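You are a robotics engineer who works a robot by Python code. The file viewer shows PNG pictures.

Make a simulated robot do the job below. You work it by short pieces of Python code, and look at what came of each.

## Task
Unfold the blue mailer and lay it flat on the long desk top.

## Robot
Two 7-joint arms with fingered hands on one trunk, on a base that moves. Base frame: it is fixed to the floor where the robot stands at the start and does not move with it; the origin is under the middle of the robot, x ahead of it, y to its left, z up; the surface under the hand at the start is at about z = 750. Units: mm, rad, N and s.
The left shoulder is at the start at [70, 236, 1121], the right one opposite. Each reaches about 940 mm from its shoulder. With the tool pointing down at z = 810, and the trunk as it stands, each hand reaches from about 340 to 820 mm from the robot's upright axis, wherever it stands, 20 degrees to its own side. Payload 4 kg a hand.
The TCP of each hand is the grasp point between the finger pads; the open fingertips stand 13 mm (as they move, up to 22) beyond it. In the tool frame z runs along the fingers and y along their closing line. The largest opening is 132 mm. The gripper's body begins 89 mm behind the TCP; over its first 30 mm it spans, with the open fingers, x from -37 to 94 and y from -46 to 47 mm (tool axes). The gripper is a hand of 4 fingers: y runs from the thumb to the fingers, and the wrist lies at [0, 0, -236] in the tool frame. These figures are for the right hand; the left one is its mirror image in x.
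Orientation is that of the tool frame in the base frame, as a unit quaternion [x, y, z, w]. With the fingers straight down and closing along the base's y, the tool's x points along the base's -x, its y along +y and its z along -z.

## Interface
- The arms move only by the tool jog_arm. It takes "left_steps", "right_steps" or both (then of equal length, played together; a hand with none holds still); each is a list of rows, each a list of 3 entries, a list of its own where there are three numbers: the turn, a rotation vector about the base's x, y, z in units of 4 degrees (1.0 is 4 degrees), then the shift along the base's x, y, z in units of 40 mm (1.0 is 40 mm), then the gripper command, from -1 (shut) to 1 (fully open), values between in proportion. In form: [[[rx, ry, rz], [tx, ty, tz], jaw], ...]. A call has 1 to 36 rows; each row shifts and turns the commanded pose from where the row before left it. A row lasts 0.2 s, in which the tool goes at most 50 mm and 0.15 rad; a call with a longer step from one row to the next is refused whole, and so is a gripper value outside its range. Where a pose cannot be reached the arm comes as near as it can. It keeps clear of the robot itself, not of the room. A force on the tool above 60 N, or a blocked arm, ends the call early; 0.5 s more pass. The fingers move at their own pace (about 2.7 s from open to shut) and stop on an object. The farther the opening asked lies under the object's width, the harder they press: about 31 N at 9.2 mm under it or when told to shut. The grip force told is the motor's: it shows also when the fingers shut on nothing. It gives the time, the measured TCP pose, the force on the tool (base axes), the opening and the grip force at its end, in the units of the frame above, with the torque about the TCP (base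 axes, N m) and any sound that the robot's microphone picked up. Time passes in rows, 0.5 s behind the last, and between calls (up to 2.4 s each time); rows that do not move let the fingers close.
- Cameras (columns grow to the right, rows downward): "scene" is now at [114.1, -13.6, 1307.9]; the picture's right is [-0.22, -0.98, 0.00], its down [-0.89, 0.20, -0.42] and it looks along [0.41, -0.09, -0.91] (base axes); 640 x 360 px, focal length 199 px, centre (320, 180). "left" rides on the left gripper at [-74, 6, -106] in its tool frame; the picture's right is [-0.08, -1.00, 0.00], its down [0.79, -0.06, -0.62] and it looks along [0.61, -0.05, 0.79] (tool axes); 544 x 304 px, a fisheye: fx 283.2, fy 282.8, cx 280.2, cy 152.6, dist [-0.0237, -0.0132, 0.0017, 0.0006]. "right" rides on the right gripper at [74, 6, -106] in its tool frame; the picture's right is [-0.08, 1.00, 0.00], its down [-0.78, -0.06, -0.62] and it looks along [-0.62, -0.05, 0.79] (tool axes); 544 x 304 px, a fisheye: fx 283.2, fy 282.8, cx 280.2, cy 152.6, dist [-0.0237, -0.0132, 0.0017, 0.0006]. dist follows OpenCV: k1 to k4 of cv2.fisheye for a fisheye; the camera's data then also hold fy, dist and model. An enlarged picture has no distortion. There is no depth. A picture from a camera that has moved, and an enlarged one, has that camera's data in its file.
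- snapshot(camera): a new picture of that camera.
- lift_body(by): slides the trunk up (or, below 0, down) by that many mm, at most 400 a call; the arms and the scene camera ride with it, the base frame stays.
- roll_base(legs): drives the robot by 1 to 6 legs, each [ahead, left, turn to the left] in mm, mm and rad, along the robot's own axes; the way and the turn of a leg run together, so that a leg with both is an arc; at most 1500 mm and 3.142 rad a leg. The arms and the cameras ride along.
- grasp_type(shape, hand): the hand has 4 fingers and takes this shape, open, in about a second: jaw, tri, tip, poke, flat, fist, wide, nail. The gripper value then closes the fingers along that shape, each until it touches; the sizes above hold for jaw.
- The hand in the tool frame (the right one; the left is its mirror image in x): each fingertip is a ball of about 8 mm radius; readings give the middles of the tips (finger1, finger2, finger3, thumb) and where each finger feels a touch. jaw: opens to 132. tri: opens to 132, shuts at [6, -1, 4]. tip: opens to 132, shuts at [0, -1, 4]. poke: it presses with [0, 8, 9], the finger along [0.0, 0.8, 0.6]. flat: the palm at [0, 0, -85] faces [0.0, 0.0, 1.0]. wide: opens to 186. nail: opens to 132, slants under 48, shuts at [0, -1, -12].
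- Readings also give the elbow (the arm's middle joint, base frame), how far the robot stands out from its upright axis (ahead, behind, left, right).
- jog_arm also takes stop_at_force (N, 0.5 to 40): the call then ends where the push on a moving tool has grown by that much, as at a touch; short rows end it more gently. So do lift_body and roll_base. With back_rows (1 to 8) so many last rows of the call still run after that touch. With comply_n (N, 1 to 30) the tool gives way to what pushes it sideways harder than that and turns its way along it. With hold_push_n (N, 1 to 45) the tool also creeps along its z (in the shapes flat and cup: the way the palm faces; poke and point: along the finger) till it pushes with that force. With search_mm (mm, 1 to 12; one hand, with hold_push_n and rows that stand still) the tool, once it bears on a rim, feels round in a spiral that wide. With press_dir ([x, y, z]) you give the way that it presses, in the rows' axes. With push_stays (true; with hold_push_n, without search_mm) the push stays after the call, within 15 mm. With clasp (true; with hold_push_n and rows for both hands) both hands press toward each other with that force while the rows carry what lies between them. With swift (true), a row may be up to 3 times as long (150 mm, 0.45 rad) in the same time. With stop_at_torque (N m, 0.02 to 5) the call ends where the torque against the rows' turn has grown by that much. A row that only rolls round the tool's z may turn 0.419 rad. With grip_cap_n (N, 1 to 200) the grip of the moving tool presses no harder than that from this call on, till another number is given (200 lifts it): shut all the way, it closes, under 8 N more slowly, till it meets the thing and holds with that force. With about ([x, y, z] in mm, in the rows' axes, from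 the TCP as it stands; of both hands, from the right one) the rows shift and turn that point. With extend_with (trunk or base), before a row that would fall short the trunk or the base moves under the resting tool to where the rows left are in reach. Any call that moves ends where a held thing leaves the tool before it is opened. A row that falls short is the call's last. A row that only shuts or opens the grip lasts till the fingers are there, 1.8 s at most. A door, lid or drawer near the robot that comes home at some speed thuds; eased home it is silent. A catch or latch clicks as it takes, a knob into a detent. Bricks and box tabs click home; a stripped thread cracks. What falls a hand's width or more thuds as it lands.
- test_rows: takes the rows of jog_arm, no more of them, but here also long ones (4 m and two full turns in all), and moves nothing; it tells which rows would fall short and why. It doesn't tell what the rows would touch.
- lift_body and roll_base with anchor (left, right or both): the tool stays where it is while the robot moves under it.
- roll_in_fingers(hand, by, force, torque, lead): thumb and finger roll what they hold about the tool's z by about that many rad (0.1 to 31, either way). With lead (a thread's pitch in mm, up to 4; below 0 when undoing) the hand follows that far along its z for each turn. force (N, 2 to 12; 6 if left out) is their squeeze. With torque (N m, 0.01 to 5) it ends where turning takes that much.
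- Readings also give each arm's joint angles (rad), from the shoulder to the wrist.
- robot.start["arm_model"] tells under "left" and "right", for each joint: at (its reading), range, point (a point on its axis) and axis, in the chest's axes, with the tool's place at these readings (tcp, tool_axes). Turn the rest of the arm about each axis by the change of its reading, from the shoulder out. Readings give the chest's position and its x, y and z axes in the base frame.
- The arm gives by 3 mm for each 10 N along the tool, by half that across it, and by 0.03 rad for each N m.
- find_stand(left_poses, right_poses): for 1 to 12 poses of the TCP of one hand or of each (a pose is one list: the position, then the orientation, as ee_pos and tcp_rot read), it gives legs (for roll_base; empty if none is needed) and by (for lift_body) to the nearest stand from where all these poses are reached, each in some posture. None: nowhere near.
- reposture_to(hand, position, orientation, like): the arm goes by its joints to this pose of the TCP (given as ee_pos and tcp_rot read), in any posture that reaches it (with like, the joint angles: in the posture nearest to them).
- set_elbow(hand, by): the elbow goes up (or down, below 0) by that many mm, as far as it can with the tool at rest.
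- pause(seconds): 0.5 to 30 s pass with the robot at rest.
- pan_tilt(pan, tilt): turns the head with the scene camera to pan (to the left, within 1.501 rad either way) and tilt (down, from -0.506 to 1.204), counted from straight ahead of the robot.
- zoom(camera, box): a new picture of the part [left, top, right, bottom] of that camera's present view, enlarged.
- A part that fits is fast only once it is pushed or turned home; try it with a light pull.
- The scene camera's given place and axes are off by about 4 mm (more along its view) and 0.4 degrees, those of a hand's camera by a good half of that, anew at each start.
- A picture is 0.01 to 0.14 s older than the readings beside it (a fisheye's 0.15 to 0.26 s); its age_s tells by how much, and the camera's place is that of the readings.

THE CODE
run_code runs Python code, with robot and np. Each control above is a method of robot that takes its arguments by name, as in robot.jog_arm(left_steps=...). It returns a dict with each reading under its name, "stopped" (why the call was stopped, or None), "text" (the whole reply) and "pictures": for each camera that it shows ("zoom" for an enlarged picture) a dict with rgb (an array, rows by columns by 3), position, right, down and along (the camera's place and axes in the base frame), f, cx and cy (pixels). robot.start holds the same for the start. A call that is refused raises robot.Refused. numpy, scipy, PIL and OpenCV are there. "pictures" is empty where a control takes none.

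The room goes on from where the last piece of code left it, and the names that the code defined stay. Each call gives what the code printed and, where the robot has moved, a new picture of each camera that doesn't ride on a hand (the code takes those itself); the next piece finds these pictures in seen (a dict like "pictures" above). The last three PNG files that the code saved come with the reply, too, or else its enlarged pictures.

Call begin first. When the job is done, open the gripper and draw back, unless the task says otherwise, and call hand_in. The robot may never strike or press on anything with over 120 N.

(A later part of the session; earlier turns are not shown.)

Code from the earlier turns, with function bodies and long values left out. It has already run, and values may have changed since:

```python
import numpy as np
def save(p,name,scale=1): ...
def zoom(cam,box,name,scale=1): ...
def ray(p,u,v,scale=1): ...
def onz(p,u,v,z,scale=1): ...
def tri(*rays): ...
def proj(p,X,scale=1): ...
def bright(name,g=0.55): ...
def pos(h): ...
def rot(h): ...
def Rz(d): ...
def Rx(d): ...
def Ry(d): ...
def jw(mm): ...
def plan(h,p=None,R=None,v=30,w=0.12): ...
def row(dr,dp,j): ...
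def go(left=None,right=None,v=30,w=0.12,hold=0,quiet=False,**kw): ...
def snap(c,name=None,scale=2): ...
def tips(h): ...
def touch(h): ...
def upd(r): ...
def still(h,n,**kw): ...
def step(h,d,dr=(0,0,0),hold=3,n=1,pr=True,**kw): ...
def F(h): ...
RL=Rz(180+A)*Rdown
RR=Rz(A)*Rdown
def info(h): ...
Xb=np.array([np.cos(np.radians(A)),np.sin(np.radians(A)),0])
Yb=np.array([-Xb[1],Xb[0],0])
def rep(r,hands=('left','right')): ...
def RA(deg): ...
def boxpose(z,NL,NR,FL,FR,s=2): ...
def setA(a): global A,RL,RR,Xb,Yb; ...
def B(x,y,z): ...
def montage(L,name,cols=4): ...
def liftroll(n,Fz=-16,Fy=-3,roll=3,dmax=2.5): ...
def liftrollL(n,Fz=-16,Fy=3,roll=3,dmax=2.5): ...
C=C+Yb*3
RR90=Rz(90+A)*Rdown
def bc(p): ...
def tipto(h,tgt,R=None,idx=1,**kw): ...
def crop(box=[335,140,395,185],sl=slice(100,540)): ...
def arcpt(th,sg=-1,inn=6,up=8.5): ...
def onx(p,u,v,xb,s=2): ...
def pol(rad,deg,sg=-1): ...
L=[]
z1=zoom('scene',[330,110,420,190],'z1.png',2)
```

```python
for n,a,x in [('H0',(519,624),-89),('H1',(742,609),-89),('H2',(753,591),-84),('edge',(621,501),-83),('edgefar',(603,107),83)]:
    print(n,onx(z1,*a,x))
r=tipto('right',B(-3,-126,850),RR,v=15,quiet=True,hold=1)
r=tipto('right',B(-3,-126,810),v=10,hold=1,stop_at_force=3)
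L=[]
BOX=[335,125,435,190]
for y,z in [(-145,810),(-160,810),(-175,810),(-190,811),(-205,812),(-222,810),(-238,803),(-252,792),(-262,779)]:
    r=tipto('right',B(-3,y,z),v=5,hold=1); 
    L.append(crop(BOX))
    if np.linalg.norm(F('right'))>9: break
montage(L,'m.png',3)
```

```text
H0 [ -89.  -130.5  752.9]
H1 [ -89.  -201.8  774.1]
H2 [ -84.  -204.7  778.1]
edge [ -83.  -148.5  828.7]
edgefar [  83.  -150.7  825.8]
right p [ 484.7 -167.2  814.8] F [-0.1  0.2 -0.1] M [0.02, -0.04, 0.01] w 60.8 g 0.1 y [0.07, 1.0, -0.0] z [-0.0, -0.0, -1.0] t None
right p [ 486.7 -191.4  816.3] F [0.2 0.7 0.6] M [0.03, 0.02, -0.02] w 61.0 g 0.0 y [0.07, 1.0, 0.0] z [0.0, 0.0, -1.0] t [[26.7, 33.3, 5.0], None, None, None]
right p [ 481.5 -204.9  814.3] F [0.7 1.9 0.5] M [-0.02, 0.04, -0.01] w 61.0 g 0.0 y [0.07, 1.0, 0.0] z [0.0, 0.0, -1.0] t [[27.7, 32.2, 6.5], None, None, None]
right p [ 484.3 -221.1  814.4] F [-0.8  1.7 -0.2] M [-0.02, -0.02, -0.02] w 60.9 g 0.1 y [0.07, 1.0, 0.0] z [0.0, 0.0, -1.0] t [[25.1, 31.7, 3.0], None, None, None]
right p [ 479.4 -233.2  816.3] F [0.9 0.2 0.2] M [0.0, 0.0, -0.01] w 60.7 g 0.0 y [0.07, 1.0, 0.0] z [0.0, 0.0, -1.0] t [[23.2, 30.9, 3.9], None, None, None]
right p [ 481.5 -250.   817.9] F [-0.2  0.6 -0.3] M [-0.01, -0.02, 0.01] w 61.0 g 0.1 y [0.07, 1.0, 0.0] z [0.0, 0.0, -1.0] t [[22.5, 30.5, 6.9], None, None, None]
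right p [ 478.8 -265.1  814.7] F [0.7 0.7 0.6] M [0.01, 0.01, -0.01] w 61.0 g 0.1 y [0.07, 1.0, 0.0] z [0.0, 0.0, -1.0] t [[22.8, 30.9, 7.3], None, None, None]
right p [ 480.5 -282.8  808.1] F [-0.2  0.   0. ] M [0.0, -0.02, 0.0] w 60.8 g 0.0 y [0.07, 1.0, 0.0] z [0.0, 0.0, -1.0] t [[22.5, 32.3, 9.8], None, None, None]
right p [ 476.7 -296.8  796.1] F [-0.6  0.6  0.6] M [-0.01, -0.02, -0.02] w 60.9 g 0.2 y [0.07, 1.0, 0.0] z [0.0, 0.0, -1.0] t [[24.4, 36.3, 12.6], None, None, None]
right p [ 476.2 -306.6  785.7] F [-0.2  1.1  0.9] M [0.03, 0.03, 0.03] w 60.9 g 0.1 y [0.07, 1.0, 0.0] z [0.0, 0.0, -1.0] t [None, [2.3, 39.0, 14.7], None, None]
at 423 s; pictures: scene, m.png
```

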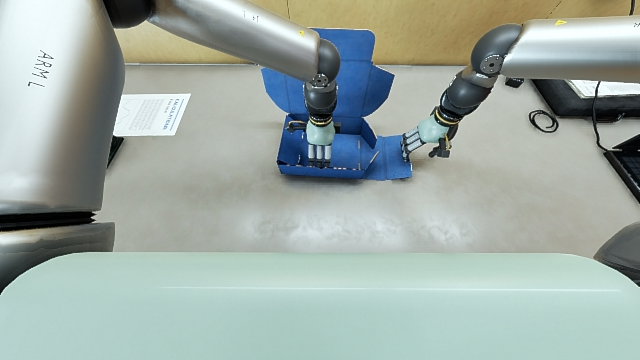

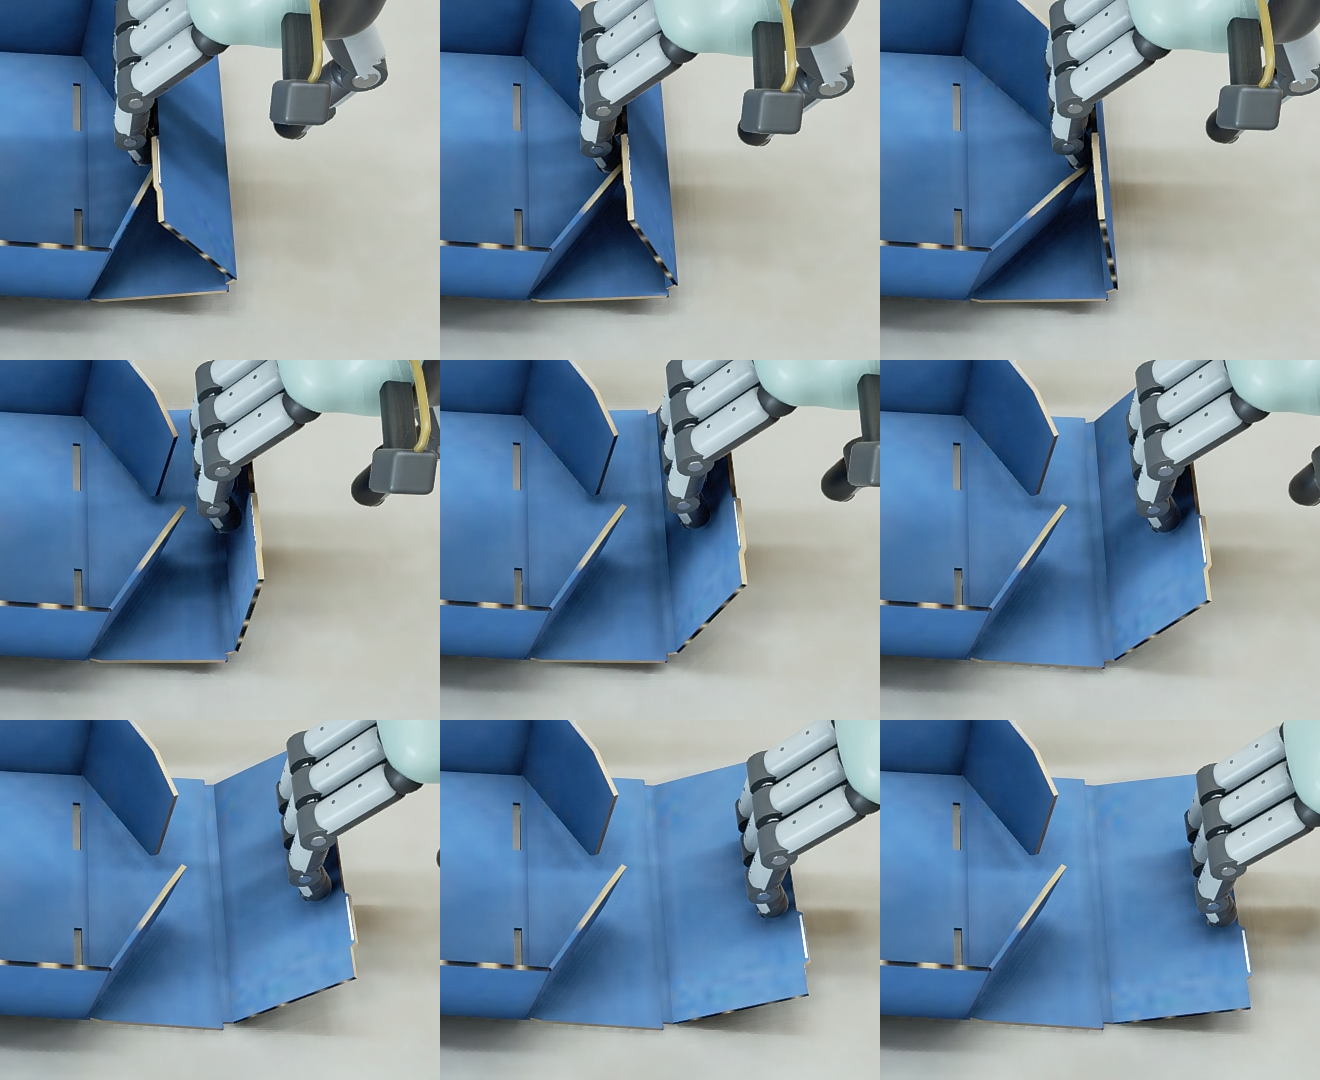

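```python
r=tipto('right',B(-3,-264,768),v=4,hold=1)
r=go(right=dict(d=[0,0,-12]),v=2,stop_at_force=5)
r=still('right',8,hold_push_n=8);rep(r,['right']); print(tips('right'))
z0=zoom('scene',[330,115,440,195],'z0.png',2)
r=go(right=dict(d=[0,0,60]),v=10,quiet=True)
r=go(right=dict(p=B(-60,-330,880)),v=20,hold=2,quiet=True)
z1=zoom('scene',[330,115,440,195],'z1.png',2)
pr=snap('right','right.png')
```

```text
right p [ 477.5 -307.4  774.3] F [-0.2 -0.5  1.2] M [0.04, 0.02, 0.02] w 60.8 g 0.0 y [0.07, 1.0, -0.0] z [-0.0, 0.0, -1.0] t [[22.7, 39.0, 14.4], None, None, None]
STOPPED: stopped in row 5 (right hand): the force on the tool changed by as much as was asked; the commanded pose now lies on the row's line, as far along as the tool got
right p [ 478.8 -308.3  767. ] F [-1.1  0.1  1.3] M [0.01, 0.03, -0.01] w 60.9 g 0.0 y [0.07, 1.0, 0.0] z [0.0, 0.0, -1.0] t [[22.4, 38.7, 15.5], None, None, None]
right p [ 477.6 -307.3  766.5] F [ 0.6 -0.3  7. ] M [0.37, -0.02, 0.02] w 60.5 g 0.1 y [0.07, 1.0, 0.01] z [0.0, 0.01, -1.0] t [[23.8, 39.1, 15.4], [1.2, 38.9, 14.5], [-21.9, 39.5, 14.5], None]
[[ 456.  -268.2  761.6]
 [ 479.4 -269.5  761.7]
 [ 502.8 -271.   761.8]
 [ 475.7 -347.6  763.4]]
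at 430 s; pictures: scene, z0.png, z1.png, right.png
```

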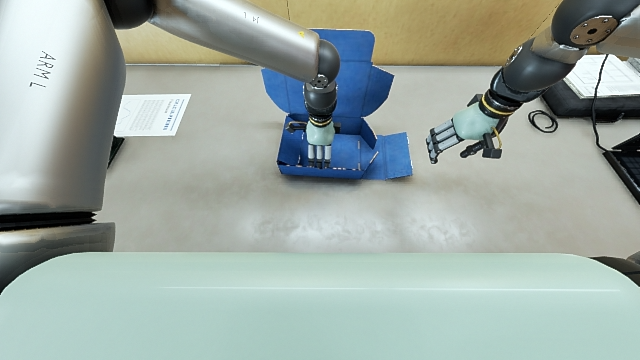

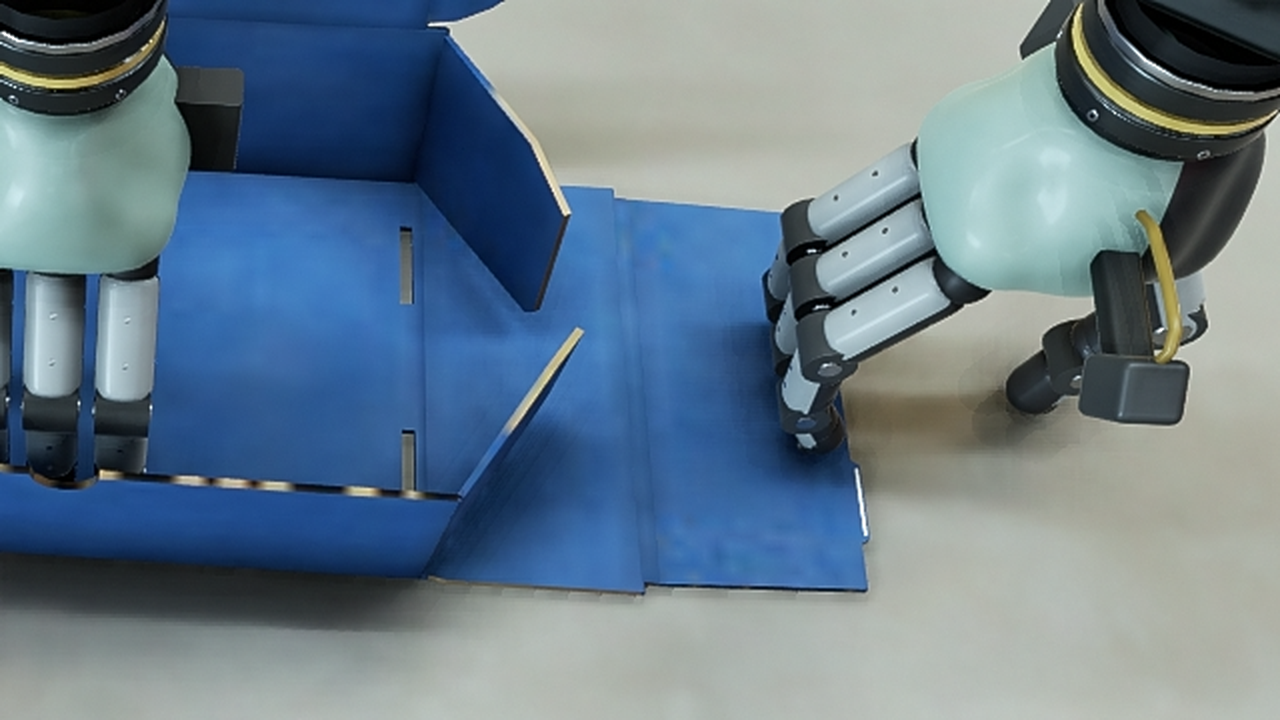

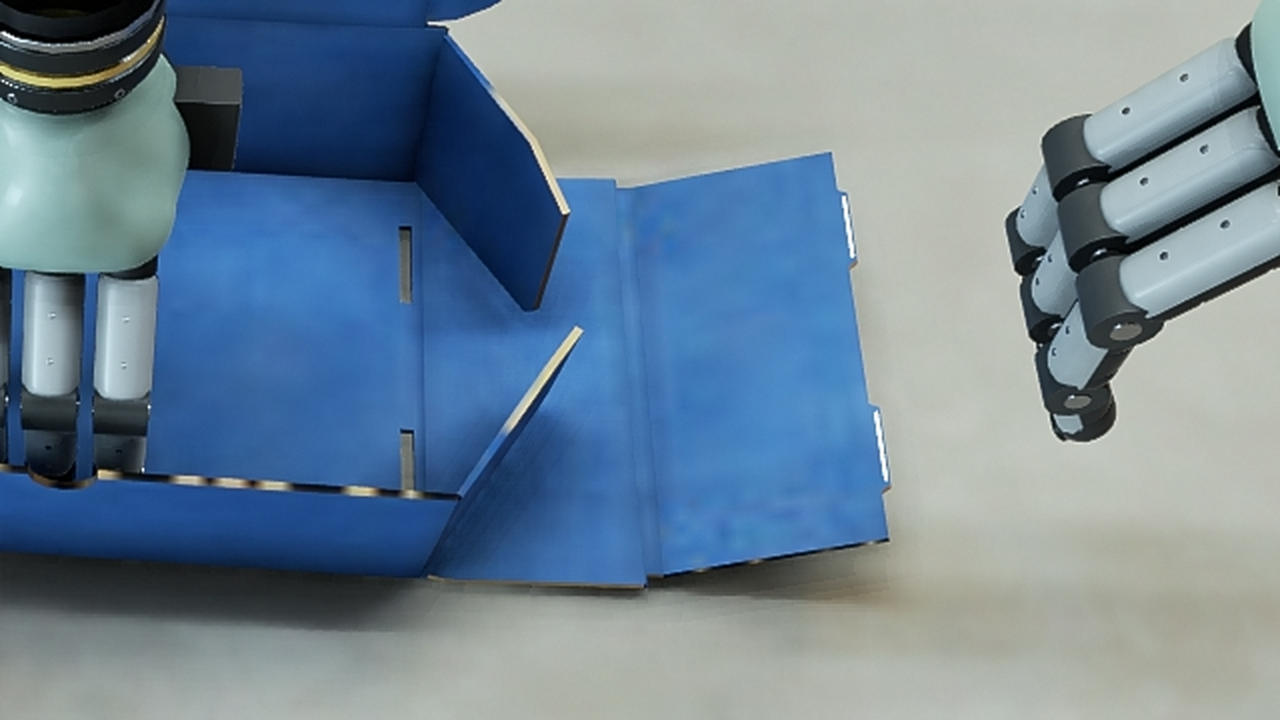

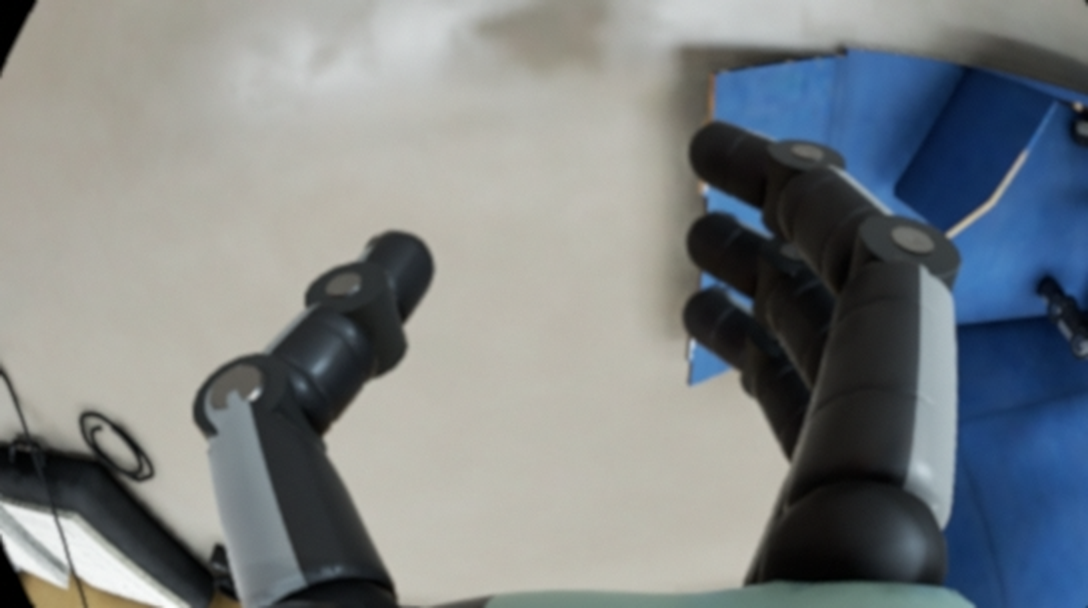

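```python
print(onx(z0,867,589,-83),onx(z0,646,584,-84),onx(z0,644,593,-89))
print(onx(z1,888,540,-83),onx(z1,647,577,-84),onx(z1,646,587,-89),onx(z1,831,153,83))
r=tipto('right',B(-3,-262,810),v=20,hold=1,quiet=True)
r=tipto('right',B(-3,-262,768),v=8,hold=1,quiet=True)
r=go(right=dict(d=[0,0,-10]),v=2,stop_at_force=5,quiet=True)
r=still('right',8,hold_push_n=8)
r=upd(robot.pause(seconds=20))
r=go(right=dict(d=[0,0,60]),v=10,quiet=True)
r=go(right=dict(p=B(-60,-330,880)),v=20,hold=2,quiet=True)
z1=zoom('scene',[330,115,440,195],'z1.png',2)
r=tipto('right',B(-3,-207,810),v=20,hold=1,quiet=True)
r=tipto('right',B(-3,-207,772),v=8,hold=1,quiet=True)
r=go(right=dict(d=[0,0,-14]),v=2,stop_at_force=5,quiet=True)
r=still('right',15,hold_push_n=22);rep(r,['right'])
z2=zoom('scene',[330,115,440,195],'z2.png',2)
r=go(right=dict(d=[0,0,60]),v=10,quiet=True)
r=go(right=dict(p=B(-60,-330,880)),v=20,hold=2,quiet=True)
z3=zoom('scene',[330,115,440,195],'z3.png',2)
```

```text
[ -83.  -282.6  754. ] [ -84.  -207.5  749.2] [ -89.  -205.6  751.8]
[ -83.  -275.5  789. ] [ -84.  -206.3  754.4] [ -89.  -205.   756.4] [  83.  -277.8  786.9]
right p [ 478.7 -251.   765.5] F [-3.3 -2.5 20.5] M [0.85, 0.13, 0.05] w 60.6 g 0.0 y [0.06, 1.0, 0.03] z [0.0, 0.03, -1.0] t [[21.8, 39.7, 13.5], [-2.4, 38.4, 14.4], [-26.0, 38.5, 13.9], None]
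at 472 s; pictures: scene, z1.png, z2.png, z3.png
```

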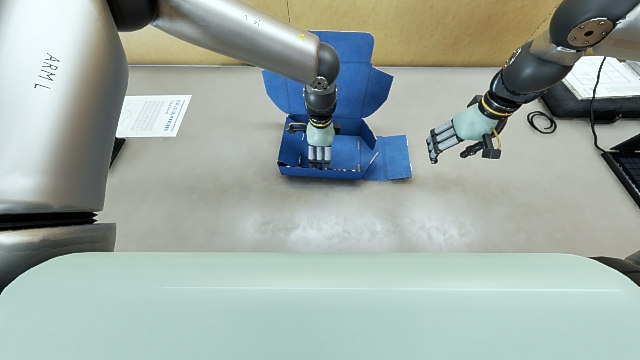

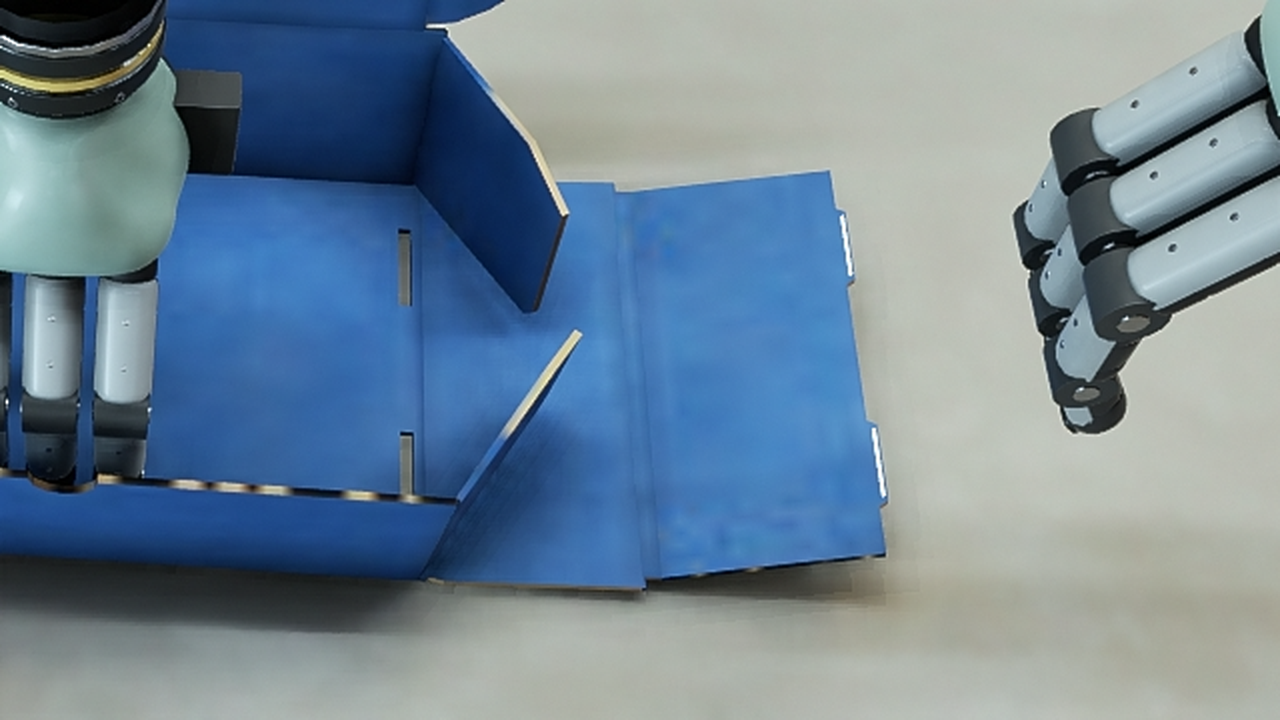

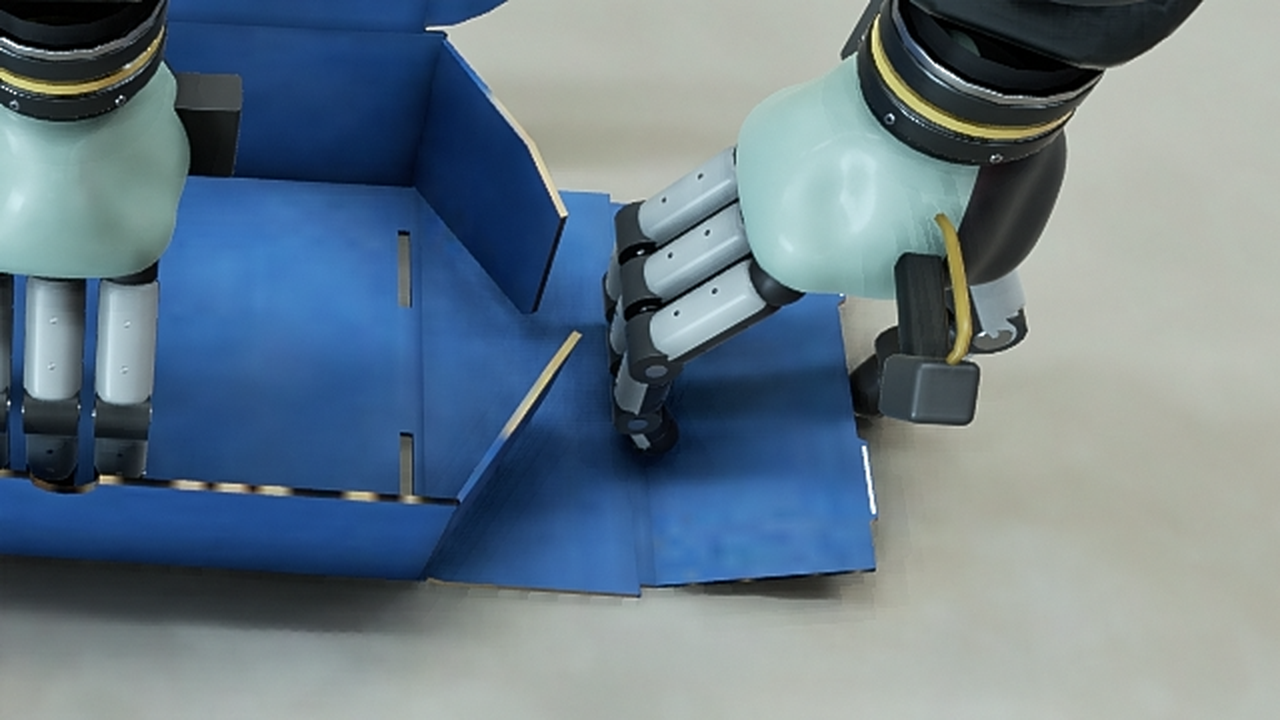

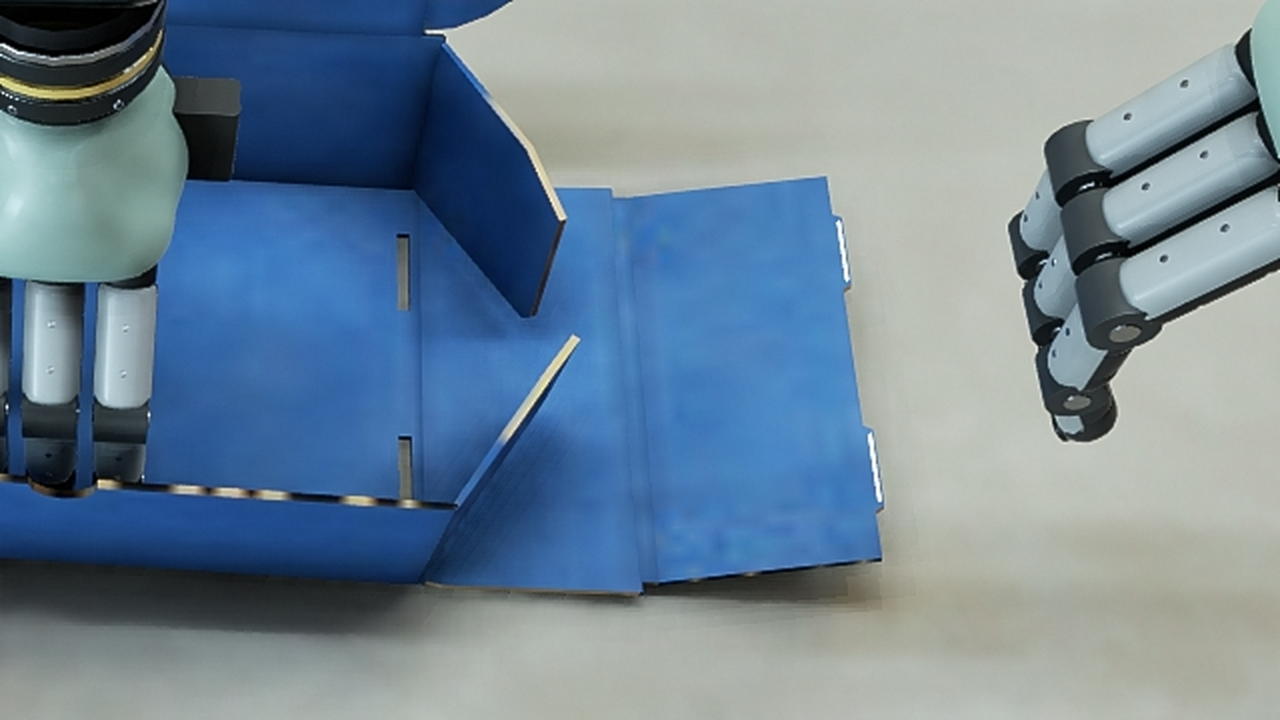

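```python
r=go(left=dict(d=[0,0,25]),v=8,quiet=True)
r=go(left=dict(p=B(-8,5,900)),v=20,quiet=True)
r=go(left=dict(p=B(-20,230,900),R=RL,j=jw(60)),right=dict(p=B(-20,-150,900),R=RR90,j=jw(100)),v=20,quiet=True,hold=1)
z2=zoom('scene',[260,100,400,185],'z2.png',2)
r=go(right=dict(p=B(-8,-15,900)),v=20,quiet=True)
r=go(right=dict(p=B(-5,-15,775)),v=15,stop_at_force=3)
r=go(right=dict(d=[0,0,-14]),v=2,stop_at_force=3,quiet=True)
r=still('right',8,hold_push_n=22,push_stays=True);rep(r,['right'])
r=tipto('left',B(-3,108,860),RA(-10)*RL,v=15,quiet=True,hold=1)
pl=snap('left','left.png')
z1=zoom('scene',[240,100,340,185],'z1.png',2)
```

```text
right p [490.6 -24.5 776.3] F [-0.5  0.1  0.7] M [-0.02, -0.01, -0.01] w 98.4 g 0.0 y [-1.0, 0.07, -0.0] z [0.0, -0.01, -1.0] t None
right p [493.  -25.4 765.6] F [ 0.3 -2.1 18.7] M [0.02, 0.49, 0.03] w 99.6 g 0.1 y [-1.0, 0.07, 0.01] z [-0.01, 0.0, -1.0] t [[22.0, 62.0, 13.3], [0.5, 60.8, 13.8], [-23.8, 62.2, 13.0], [-1.5, -66.1, 12.4]]
at 492 s; pictures: scene, z2.png, left.png, z1.png
```

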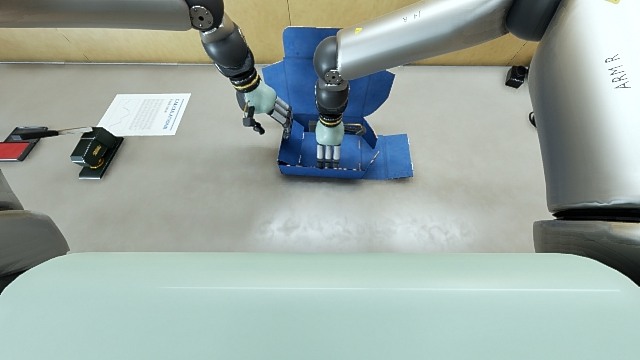

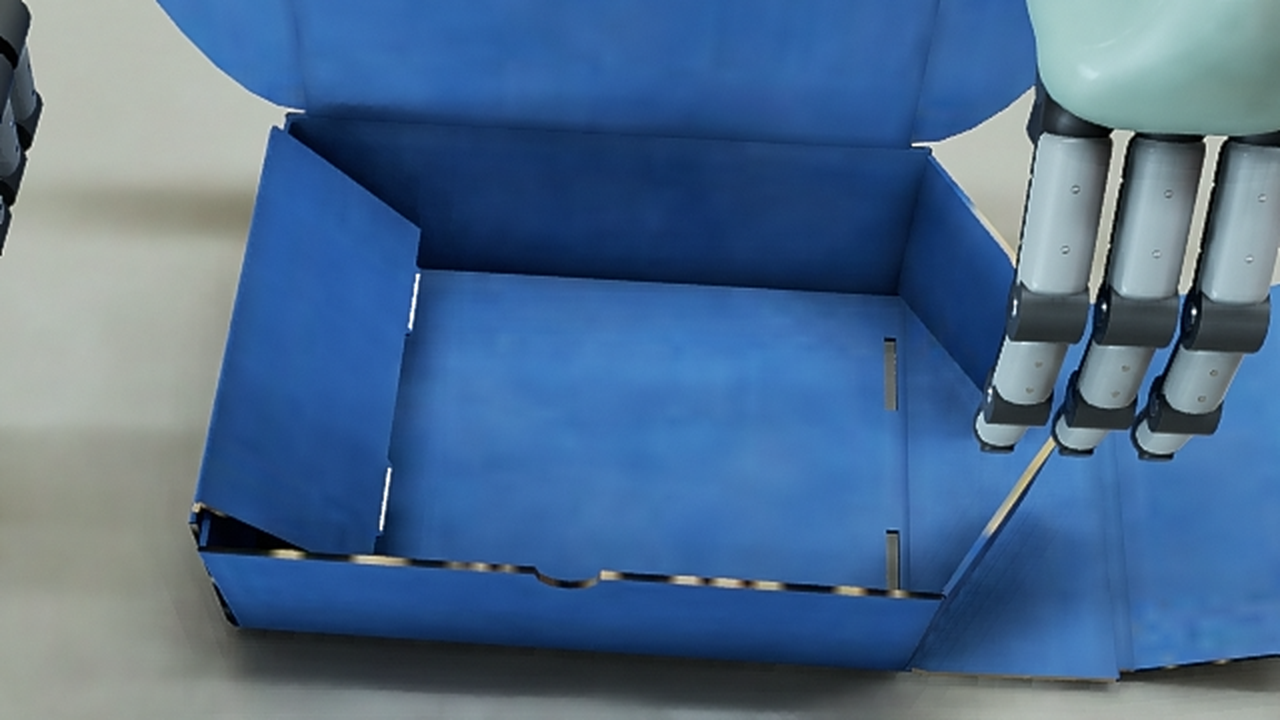

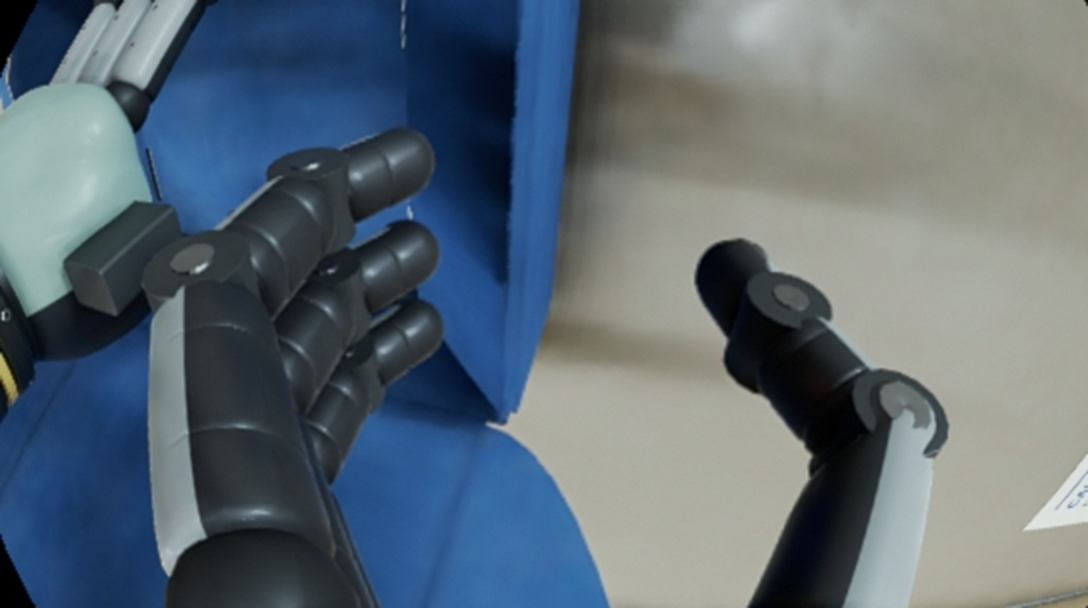

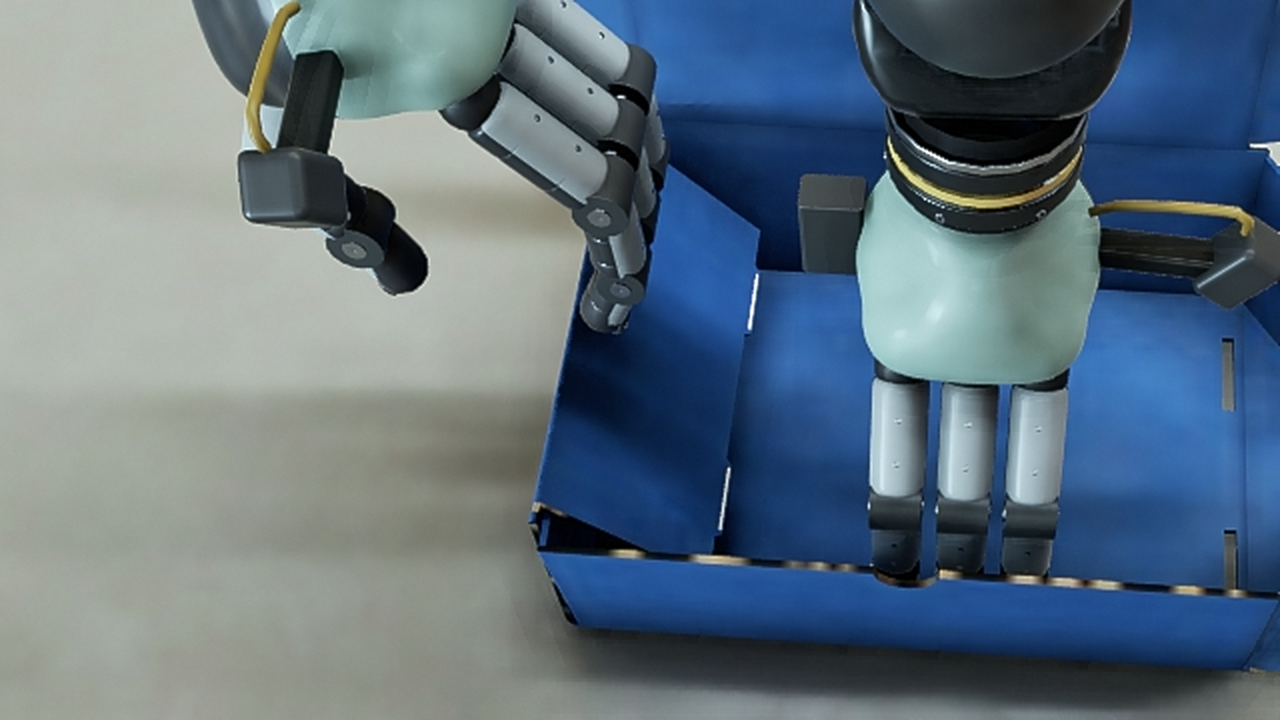

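```python
print(bc(onz(pl,518,60,831,2)),bc(onz(pl,507,330,831,2)))
r=tipto('left',B(-3,108,835.5),v=8,quiet=True,hold=2)
print(bc(tips('left')[1]))
BOXL=[235,135,305,185]
L=[]
for i in range(14):
    r=step('left',Yb*2.2+[0,0,-0.1*max(0,i-4)],hold=2); print('   ',bc(tips('left')[1]))
    if i%3==1: L.append(crop(BOXL))
    if abs(F('left')[1])>12: break
L.append(crop(BOXL))
montage(L,'m.png',3)
```

```text
[-39.6 126.  831. ] [ 46.1 125.7 831. ]
[ -4.2 108.8 835.7]
[507.3 140.2 837. ] F [ 0.2 -0.3  0.1] other [ 0.3 -1.9 23.5] t None  []
    [ -3.7 110.5 838. ]
[506.1 142.2 835.8] F [ 0.3  0.1 -0.1] other [ 0.7 -2.5 22.9] t None  []
    [ -5.  112.4 836.8]
[506.8 145.5 835.4] F [0.2 0.2 0.1] other [ 0.5 -1.6 22.3] t None  []
    [ -4.5 115.8 836.4]
[507.4 148.2 835.6] F [0.  0.  0.1] other [ 0.  -2.1 22.4] t None  []
    [ -3.7 118.2 837.7]
[507.  148.7 835.4] F [-0.2 -1.3  0.1] other [ 0.2 -2.4 22.5] t [[-22.6, 32.7, 10.4], [-0.4, 33.1, 10.1], [22.3, 33.4, 10.4], None]  []
    [ -4.2 118.6 837.5]
[507.  150.7 836.3] F [-0.7 -2.   2.7] other [ 0.5 -2.1 22.2] t [[-22.7, 35.6, 10.6], [0.1, 34.9, 10.7], [23.1, 34.9, 10.7], None]  []
    [ -4.4 119.3 837.2]
[508.6 151.3 835.6] F [-2.2 -3.6  4.5] other [ 1.1 -1.3 21.8] t [[-22.2, 35.0, 11.1], [0.5, 34.9, 10.6], [23.0, 35.5, 10.7], None]  []
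    [ -3.8 119.  837.6]
[509.1 154.3 835.2] F [-2.  -5.   5.5] other [ 1.  -1.3 22.1] t [[-22.2, 36.5, 10.8], [-0.6, 35.8, 10.5], [22.8, 36.3, 11.6], None]  []
    [ -1.9 123.3 837.8]
[510.1 155.4 836.1] F [-1.7 -5.5  6.5] other [ 0.7 -0.9 21.9] t [[-23.7, 38.1, 14.1], [-1.1, 37.6, 14.1], [21.9, 38.3, 14.0], None]  []
    [ -0.9 124.5 838.7]
[509.9 157.4 835.9] F [-0.5 -6.5  8. ] other [ 0.9 -0.6 21.6] t [[-24.3, 38.5, 13.9], [-0.8, 39.2, 14.1], [22.5, 39.0, 14.1], None]  []
    [ -2.1 126.  839.1]
[510.5 159.1 838.4] F [-2.9 -6.9 11.2] other [ 2.2 -0.1 21.3] t [[-25.0, 39.2, 14.9], [-0.9, 38.6, 14.2], [21.6, 39.4, 14.5], None]  []
    [ -1.4 128.8 839.9]
[510.  163.7 838.4] F [-0.9 -3.3 12.4] other [ 1.4 -1.4 21.6] t [[-23.8, 37.3, 13.7], [-1.0, 37.9, 13.9], [22.1, 35.5, 13.5], None]  []
    [ -2.2 134.9 840.4]
[509.2 164.8 837.9] F [-1.4 -1.7 14.8] other [ 1.9 -1.3 21.7] t [[-24.1, 38.8, 15.1], [-1.4, 38.6, 14.9], [22.3, 39.0, 15.3], None]  []
    [ -2.6 133.6 841. ]
[510.  168.  837.2] F [-1.9 -2.6 15.5] other [ 2.5 -1.  21.3] t [[-24.9, 39.2, 13.3], [-1.7, 38.8, 14.6], [20.8, 39.8, 14.4], None]  []
    [ -2.1 136.9 840.3]
at 507 s; pictures: scene, m.png
```

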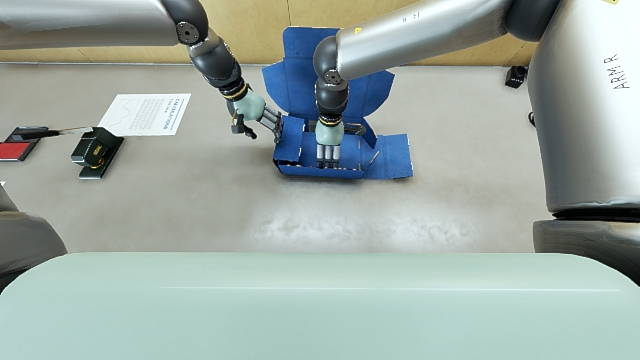

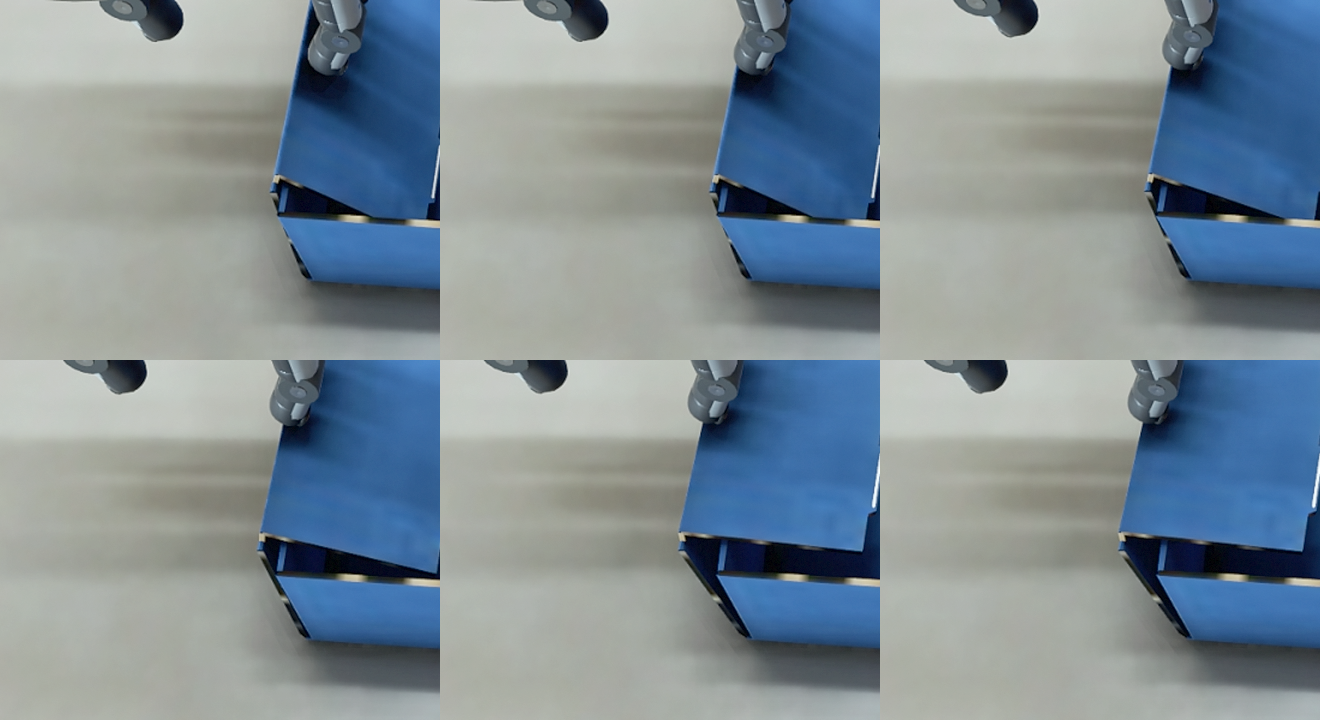

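```python
r=step('left',[0,0,2.5],hold=2)
L=[]
prev=arcpt(10,1)
for th in range(14,40,4):
    p=arcpt(th,1); d=p-prev; prev=p
    f=F('left'); dz=np.clip((f[2]-5)*0.2,-0.5,1.0)
    r=step('left',Yb*d[0]*0.95+[0,0,d[1]+dz],hold=2); print('   ',th,bc(tips('left')[1]),p)
    if th%8==6: L.append(crop(BOXL))
    if np.linalg.norm(F('left'))>14: break
r=go(left=dict(d=[0,0,25]),v=10,quiet=True,hold=1)
z1=zoom('scene',[230,110,320,190],'z1.png',2)
montage(L,'m.png',2)
```

```text
[509.8 167.5 837.8] F [-0.9 -0.6 10.9] other [ 1.6 -1.  21. ] t [[-23.1, 37.7, 14.1], [-0.2, 37.3, 13.4], [23.3, 37.5, 14.3], None]  []
[511.1 173.8 837. ] F [ 0.1 -0.1 11.4] other [ 1.8 -1.6 21.5] t [[-23.5, 38.9, 15.4], [-0.3, 39.7, 14.9], None, None]  []
    14 [ -1.2 142.9 839.2] [142.2 837.1]
[510.8 180.  835.8] F [0.3 1.5 7.9] other [ 1.9 -3.1 21.4] t [[-22.9, 37.1, 14.5], [-0.5, 38.2, 13.2], None, None]  []
    18 [ -2.5 150.4 836.8] [147.6 835.6]
[512.3 185.9 834.8] F [0.  2.5 8.7] other [ 1.9 -2.7 21.7] t [[-23.0, 38.5, 13.9], [-0.6, 38.6, 13.6], None, None]  []
    22 [ -1.3 156.2 836.6] [152.8 833.7]
[510.4 191.8 831.9] F [0.8 1.8 6.8] other [-0.1 -2.4 21.6] t [[-24.0, 37.8, 14.3], [-1.2, 39.5, 14.5], None, None]  []
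    26 [ -3.6 162.  833.6] [157.9 831.5]
[511.6 196.  828.5] F [1.4 1.9 5.4] other [ 1.  -2.6 21.6] t [[-23.5, 37.7, 13.9], [-1.1, 37.7, 14.2], None, None]  []
    30 [ -2.7 166.2 830.2] [162.8 828.8]
[512.2 200.  826.6] F [-0.   2.5  5.8] other [ 1.8 -3.2 21.6] t [[-22.7, 38.2, 14.3], [-0.3, 38.5, 13.7], None, None]  []
    34 [ -2.4 170.3 828.2] [167.5 825.9]
[513.8 205.  821.6] F [-0.1  4.6  7.9] other [ 1.9 -2.7 22.1] t [[-23.3, 38.1, 14.3], [0.2, 38.3, 15.5], None, None]  []
    38 [ -1.5 176.1 823. ] [171.9 822.6]
at 516 s; pictures: scene, z1.png, m.png
```

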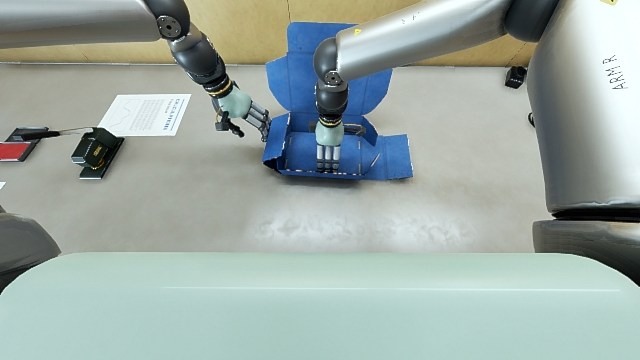

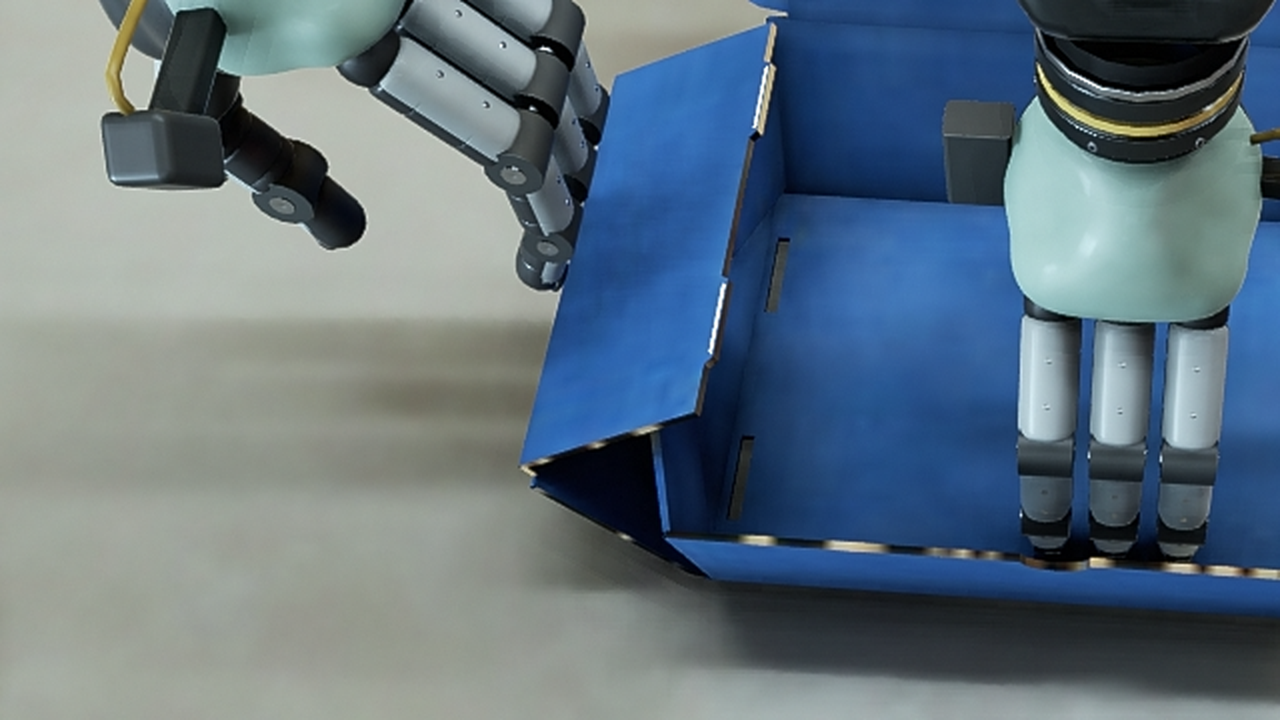

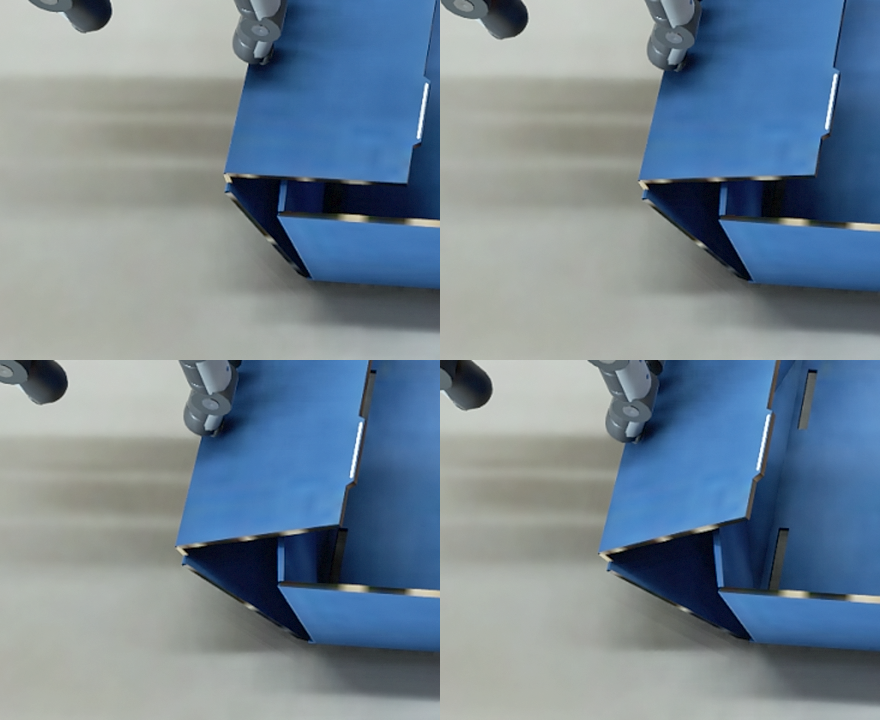

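```python
for n,a,x in [('H0',(705,575),-89),('H1',(532,486),-89),('H2',(522,466),-84),('edge',(698,413),-83),('H2far',(616,75),84),('edgefar',(772,23),83)]:
    print(n,onx(z1,*a,x))
h2=(onx(z1,522,466,-84)+onx(z1,616,75,84))[1:]/2; ed=(onx(z1,698,413,-83)+onx(z1,772,23,83))[1:]/2
u=(ed-h2)/np.linalg.norm(ed-h2); nrm=np.array([u[1],-u[0]]); nrm*=np.sign(nrm[1])
ball=h2+u*14+nrm*8+np.array([-1,-2]); rel=ball-np.array([127,751.5]); rad=np.linalg.norm(rel); a0=np.degrees(np.arctan2(rel[0],rel[1]))
print(ball,rad,a0)
def pol(rad,deg,sg=-1): return (sg*(127+rad*np.sin(np.radians(deg))),751.5+rad*np.cos(np.radians(deg)))
r=tipto('left',B(-3,ball[0],852),v=10,quiet=True,hold=1)
L=[]
for a in np.arange(a0,a0+42,5):
    r=tipto('left',B(-3,*pol(rad,a,1)),v=4,hold=2); 
    L.append(crop(BOXL))
    if np.linalg.norm(F('left'))>10: break
montage(L,'m.png',3)
```

```text
H0 [-89.  122.8 756.1]
H1 [-89.  170.6 810.6]
H2 [-84.  173.9 814.5]
edge [-83.  109.8 850.9]
H2far [ 84.  173.  816.7]
edgefar [ 83.  110.8 847.5]
[163.8 827.2] 84.22921666945086 25.93959028919711
left p [510.9 196.  829.7] F [-1.8  3.5  6.4] M [-0.21, -0.06, -0.09] w 59.4 g 0.0 y [-0.08, -0.98, 0.18] z [-0.01, -0.18, -0.98] t [[-25.1, 36.3, 14.4], [-2.1, 38.3, 14.6], [21.5, 37.5, 13.5], None]
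left p [512.6 200.8 824.5] F [-2.6  8.  14.1] M [-0.49, 0.02, -0.14] w 59.2 g 0.0 y [-0.07, -0.98, 0.19] z [-0.01, -0.19, -0.98] t [[-24.9, 37.5, 14.0], [-0.4, 37.2, 13.8], [22.2, 36.7, 13.3], None]
at 521 s; pictures: scene, m.png
```

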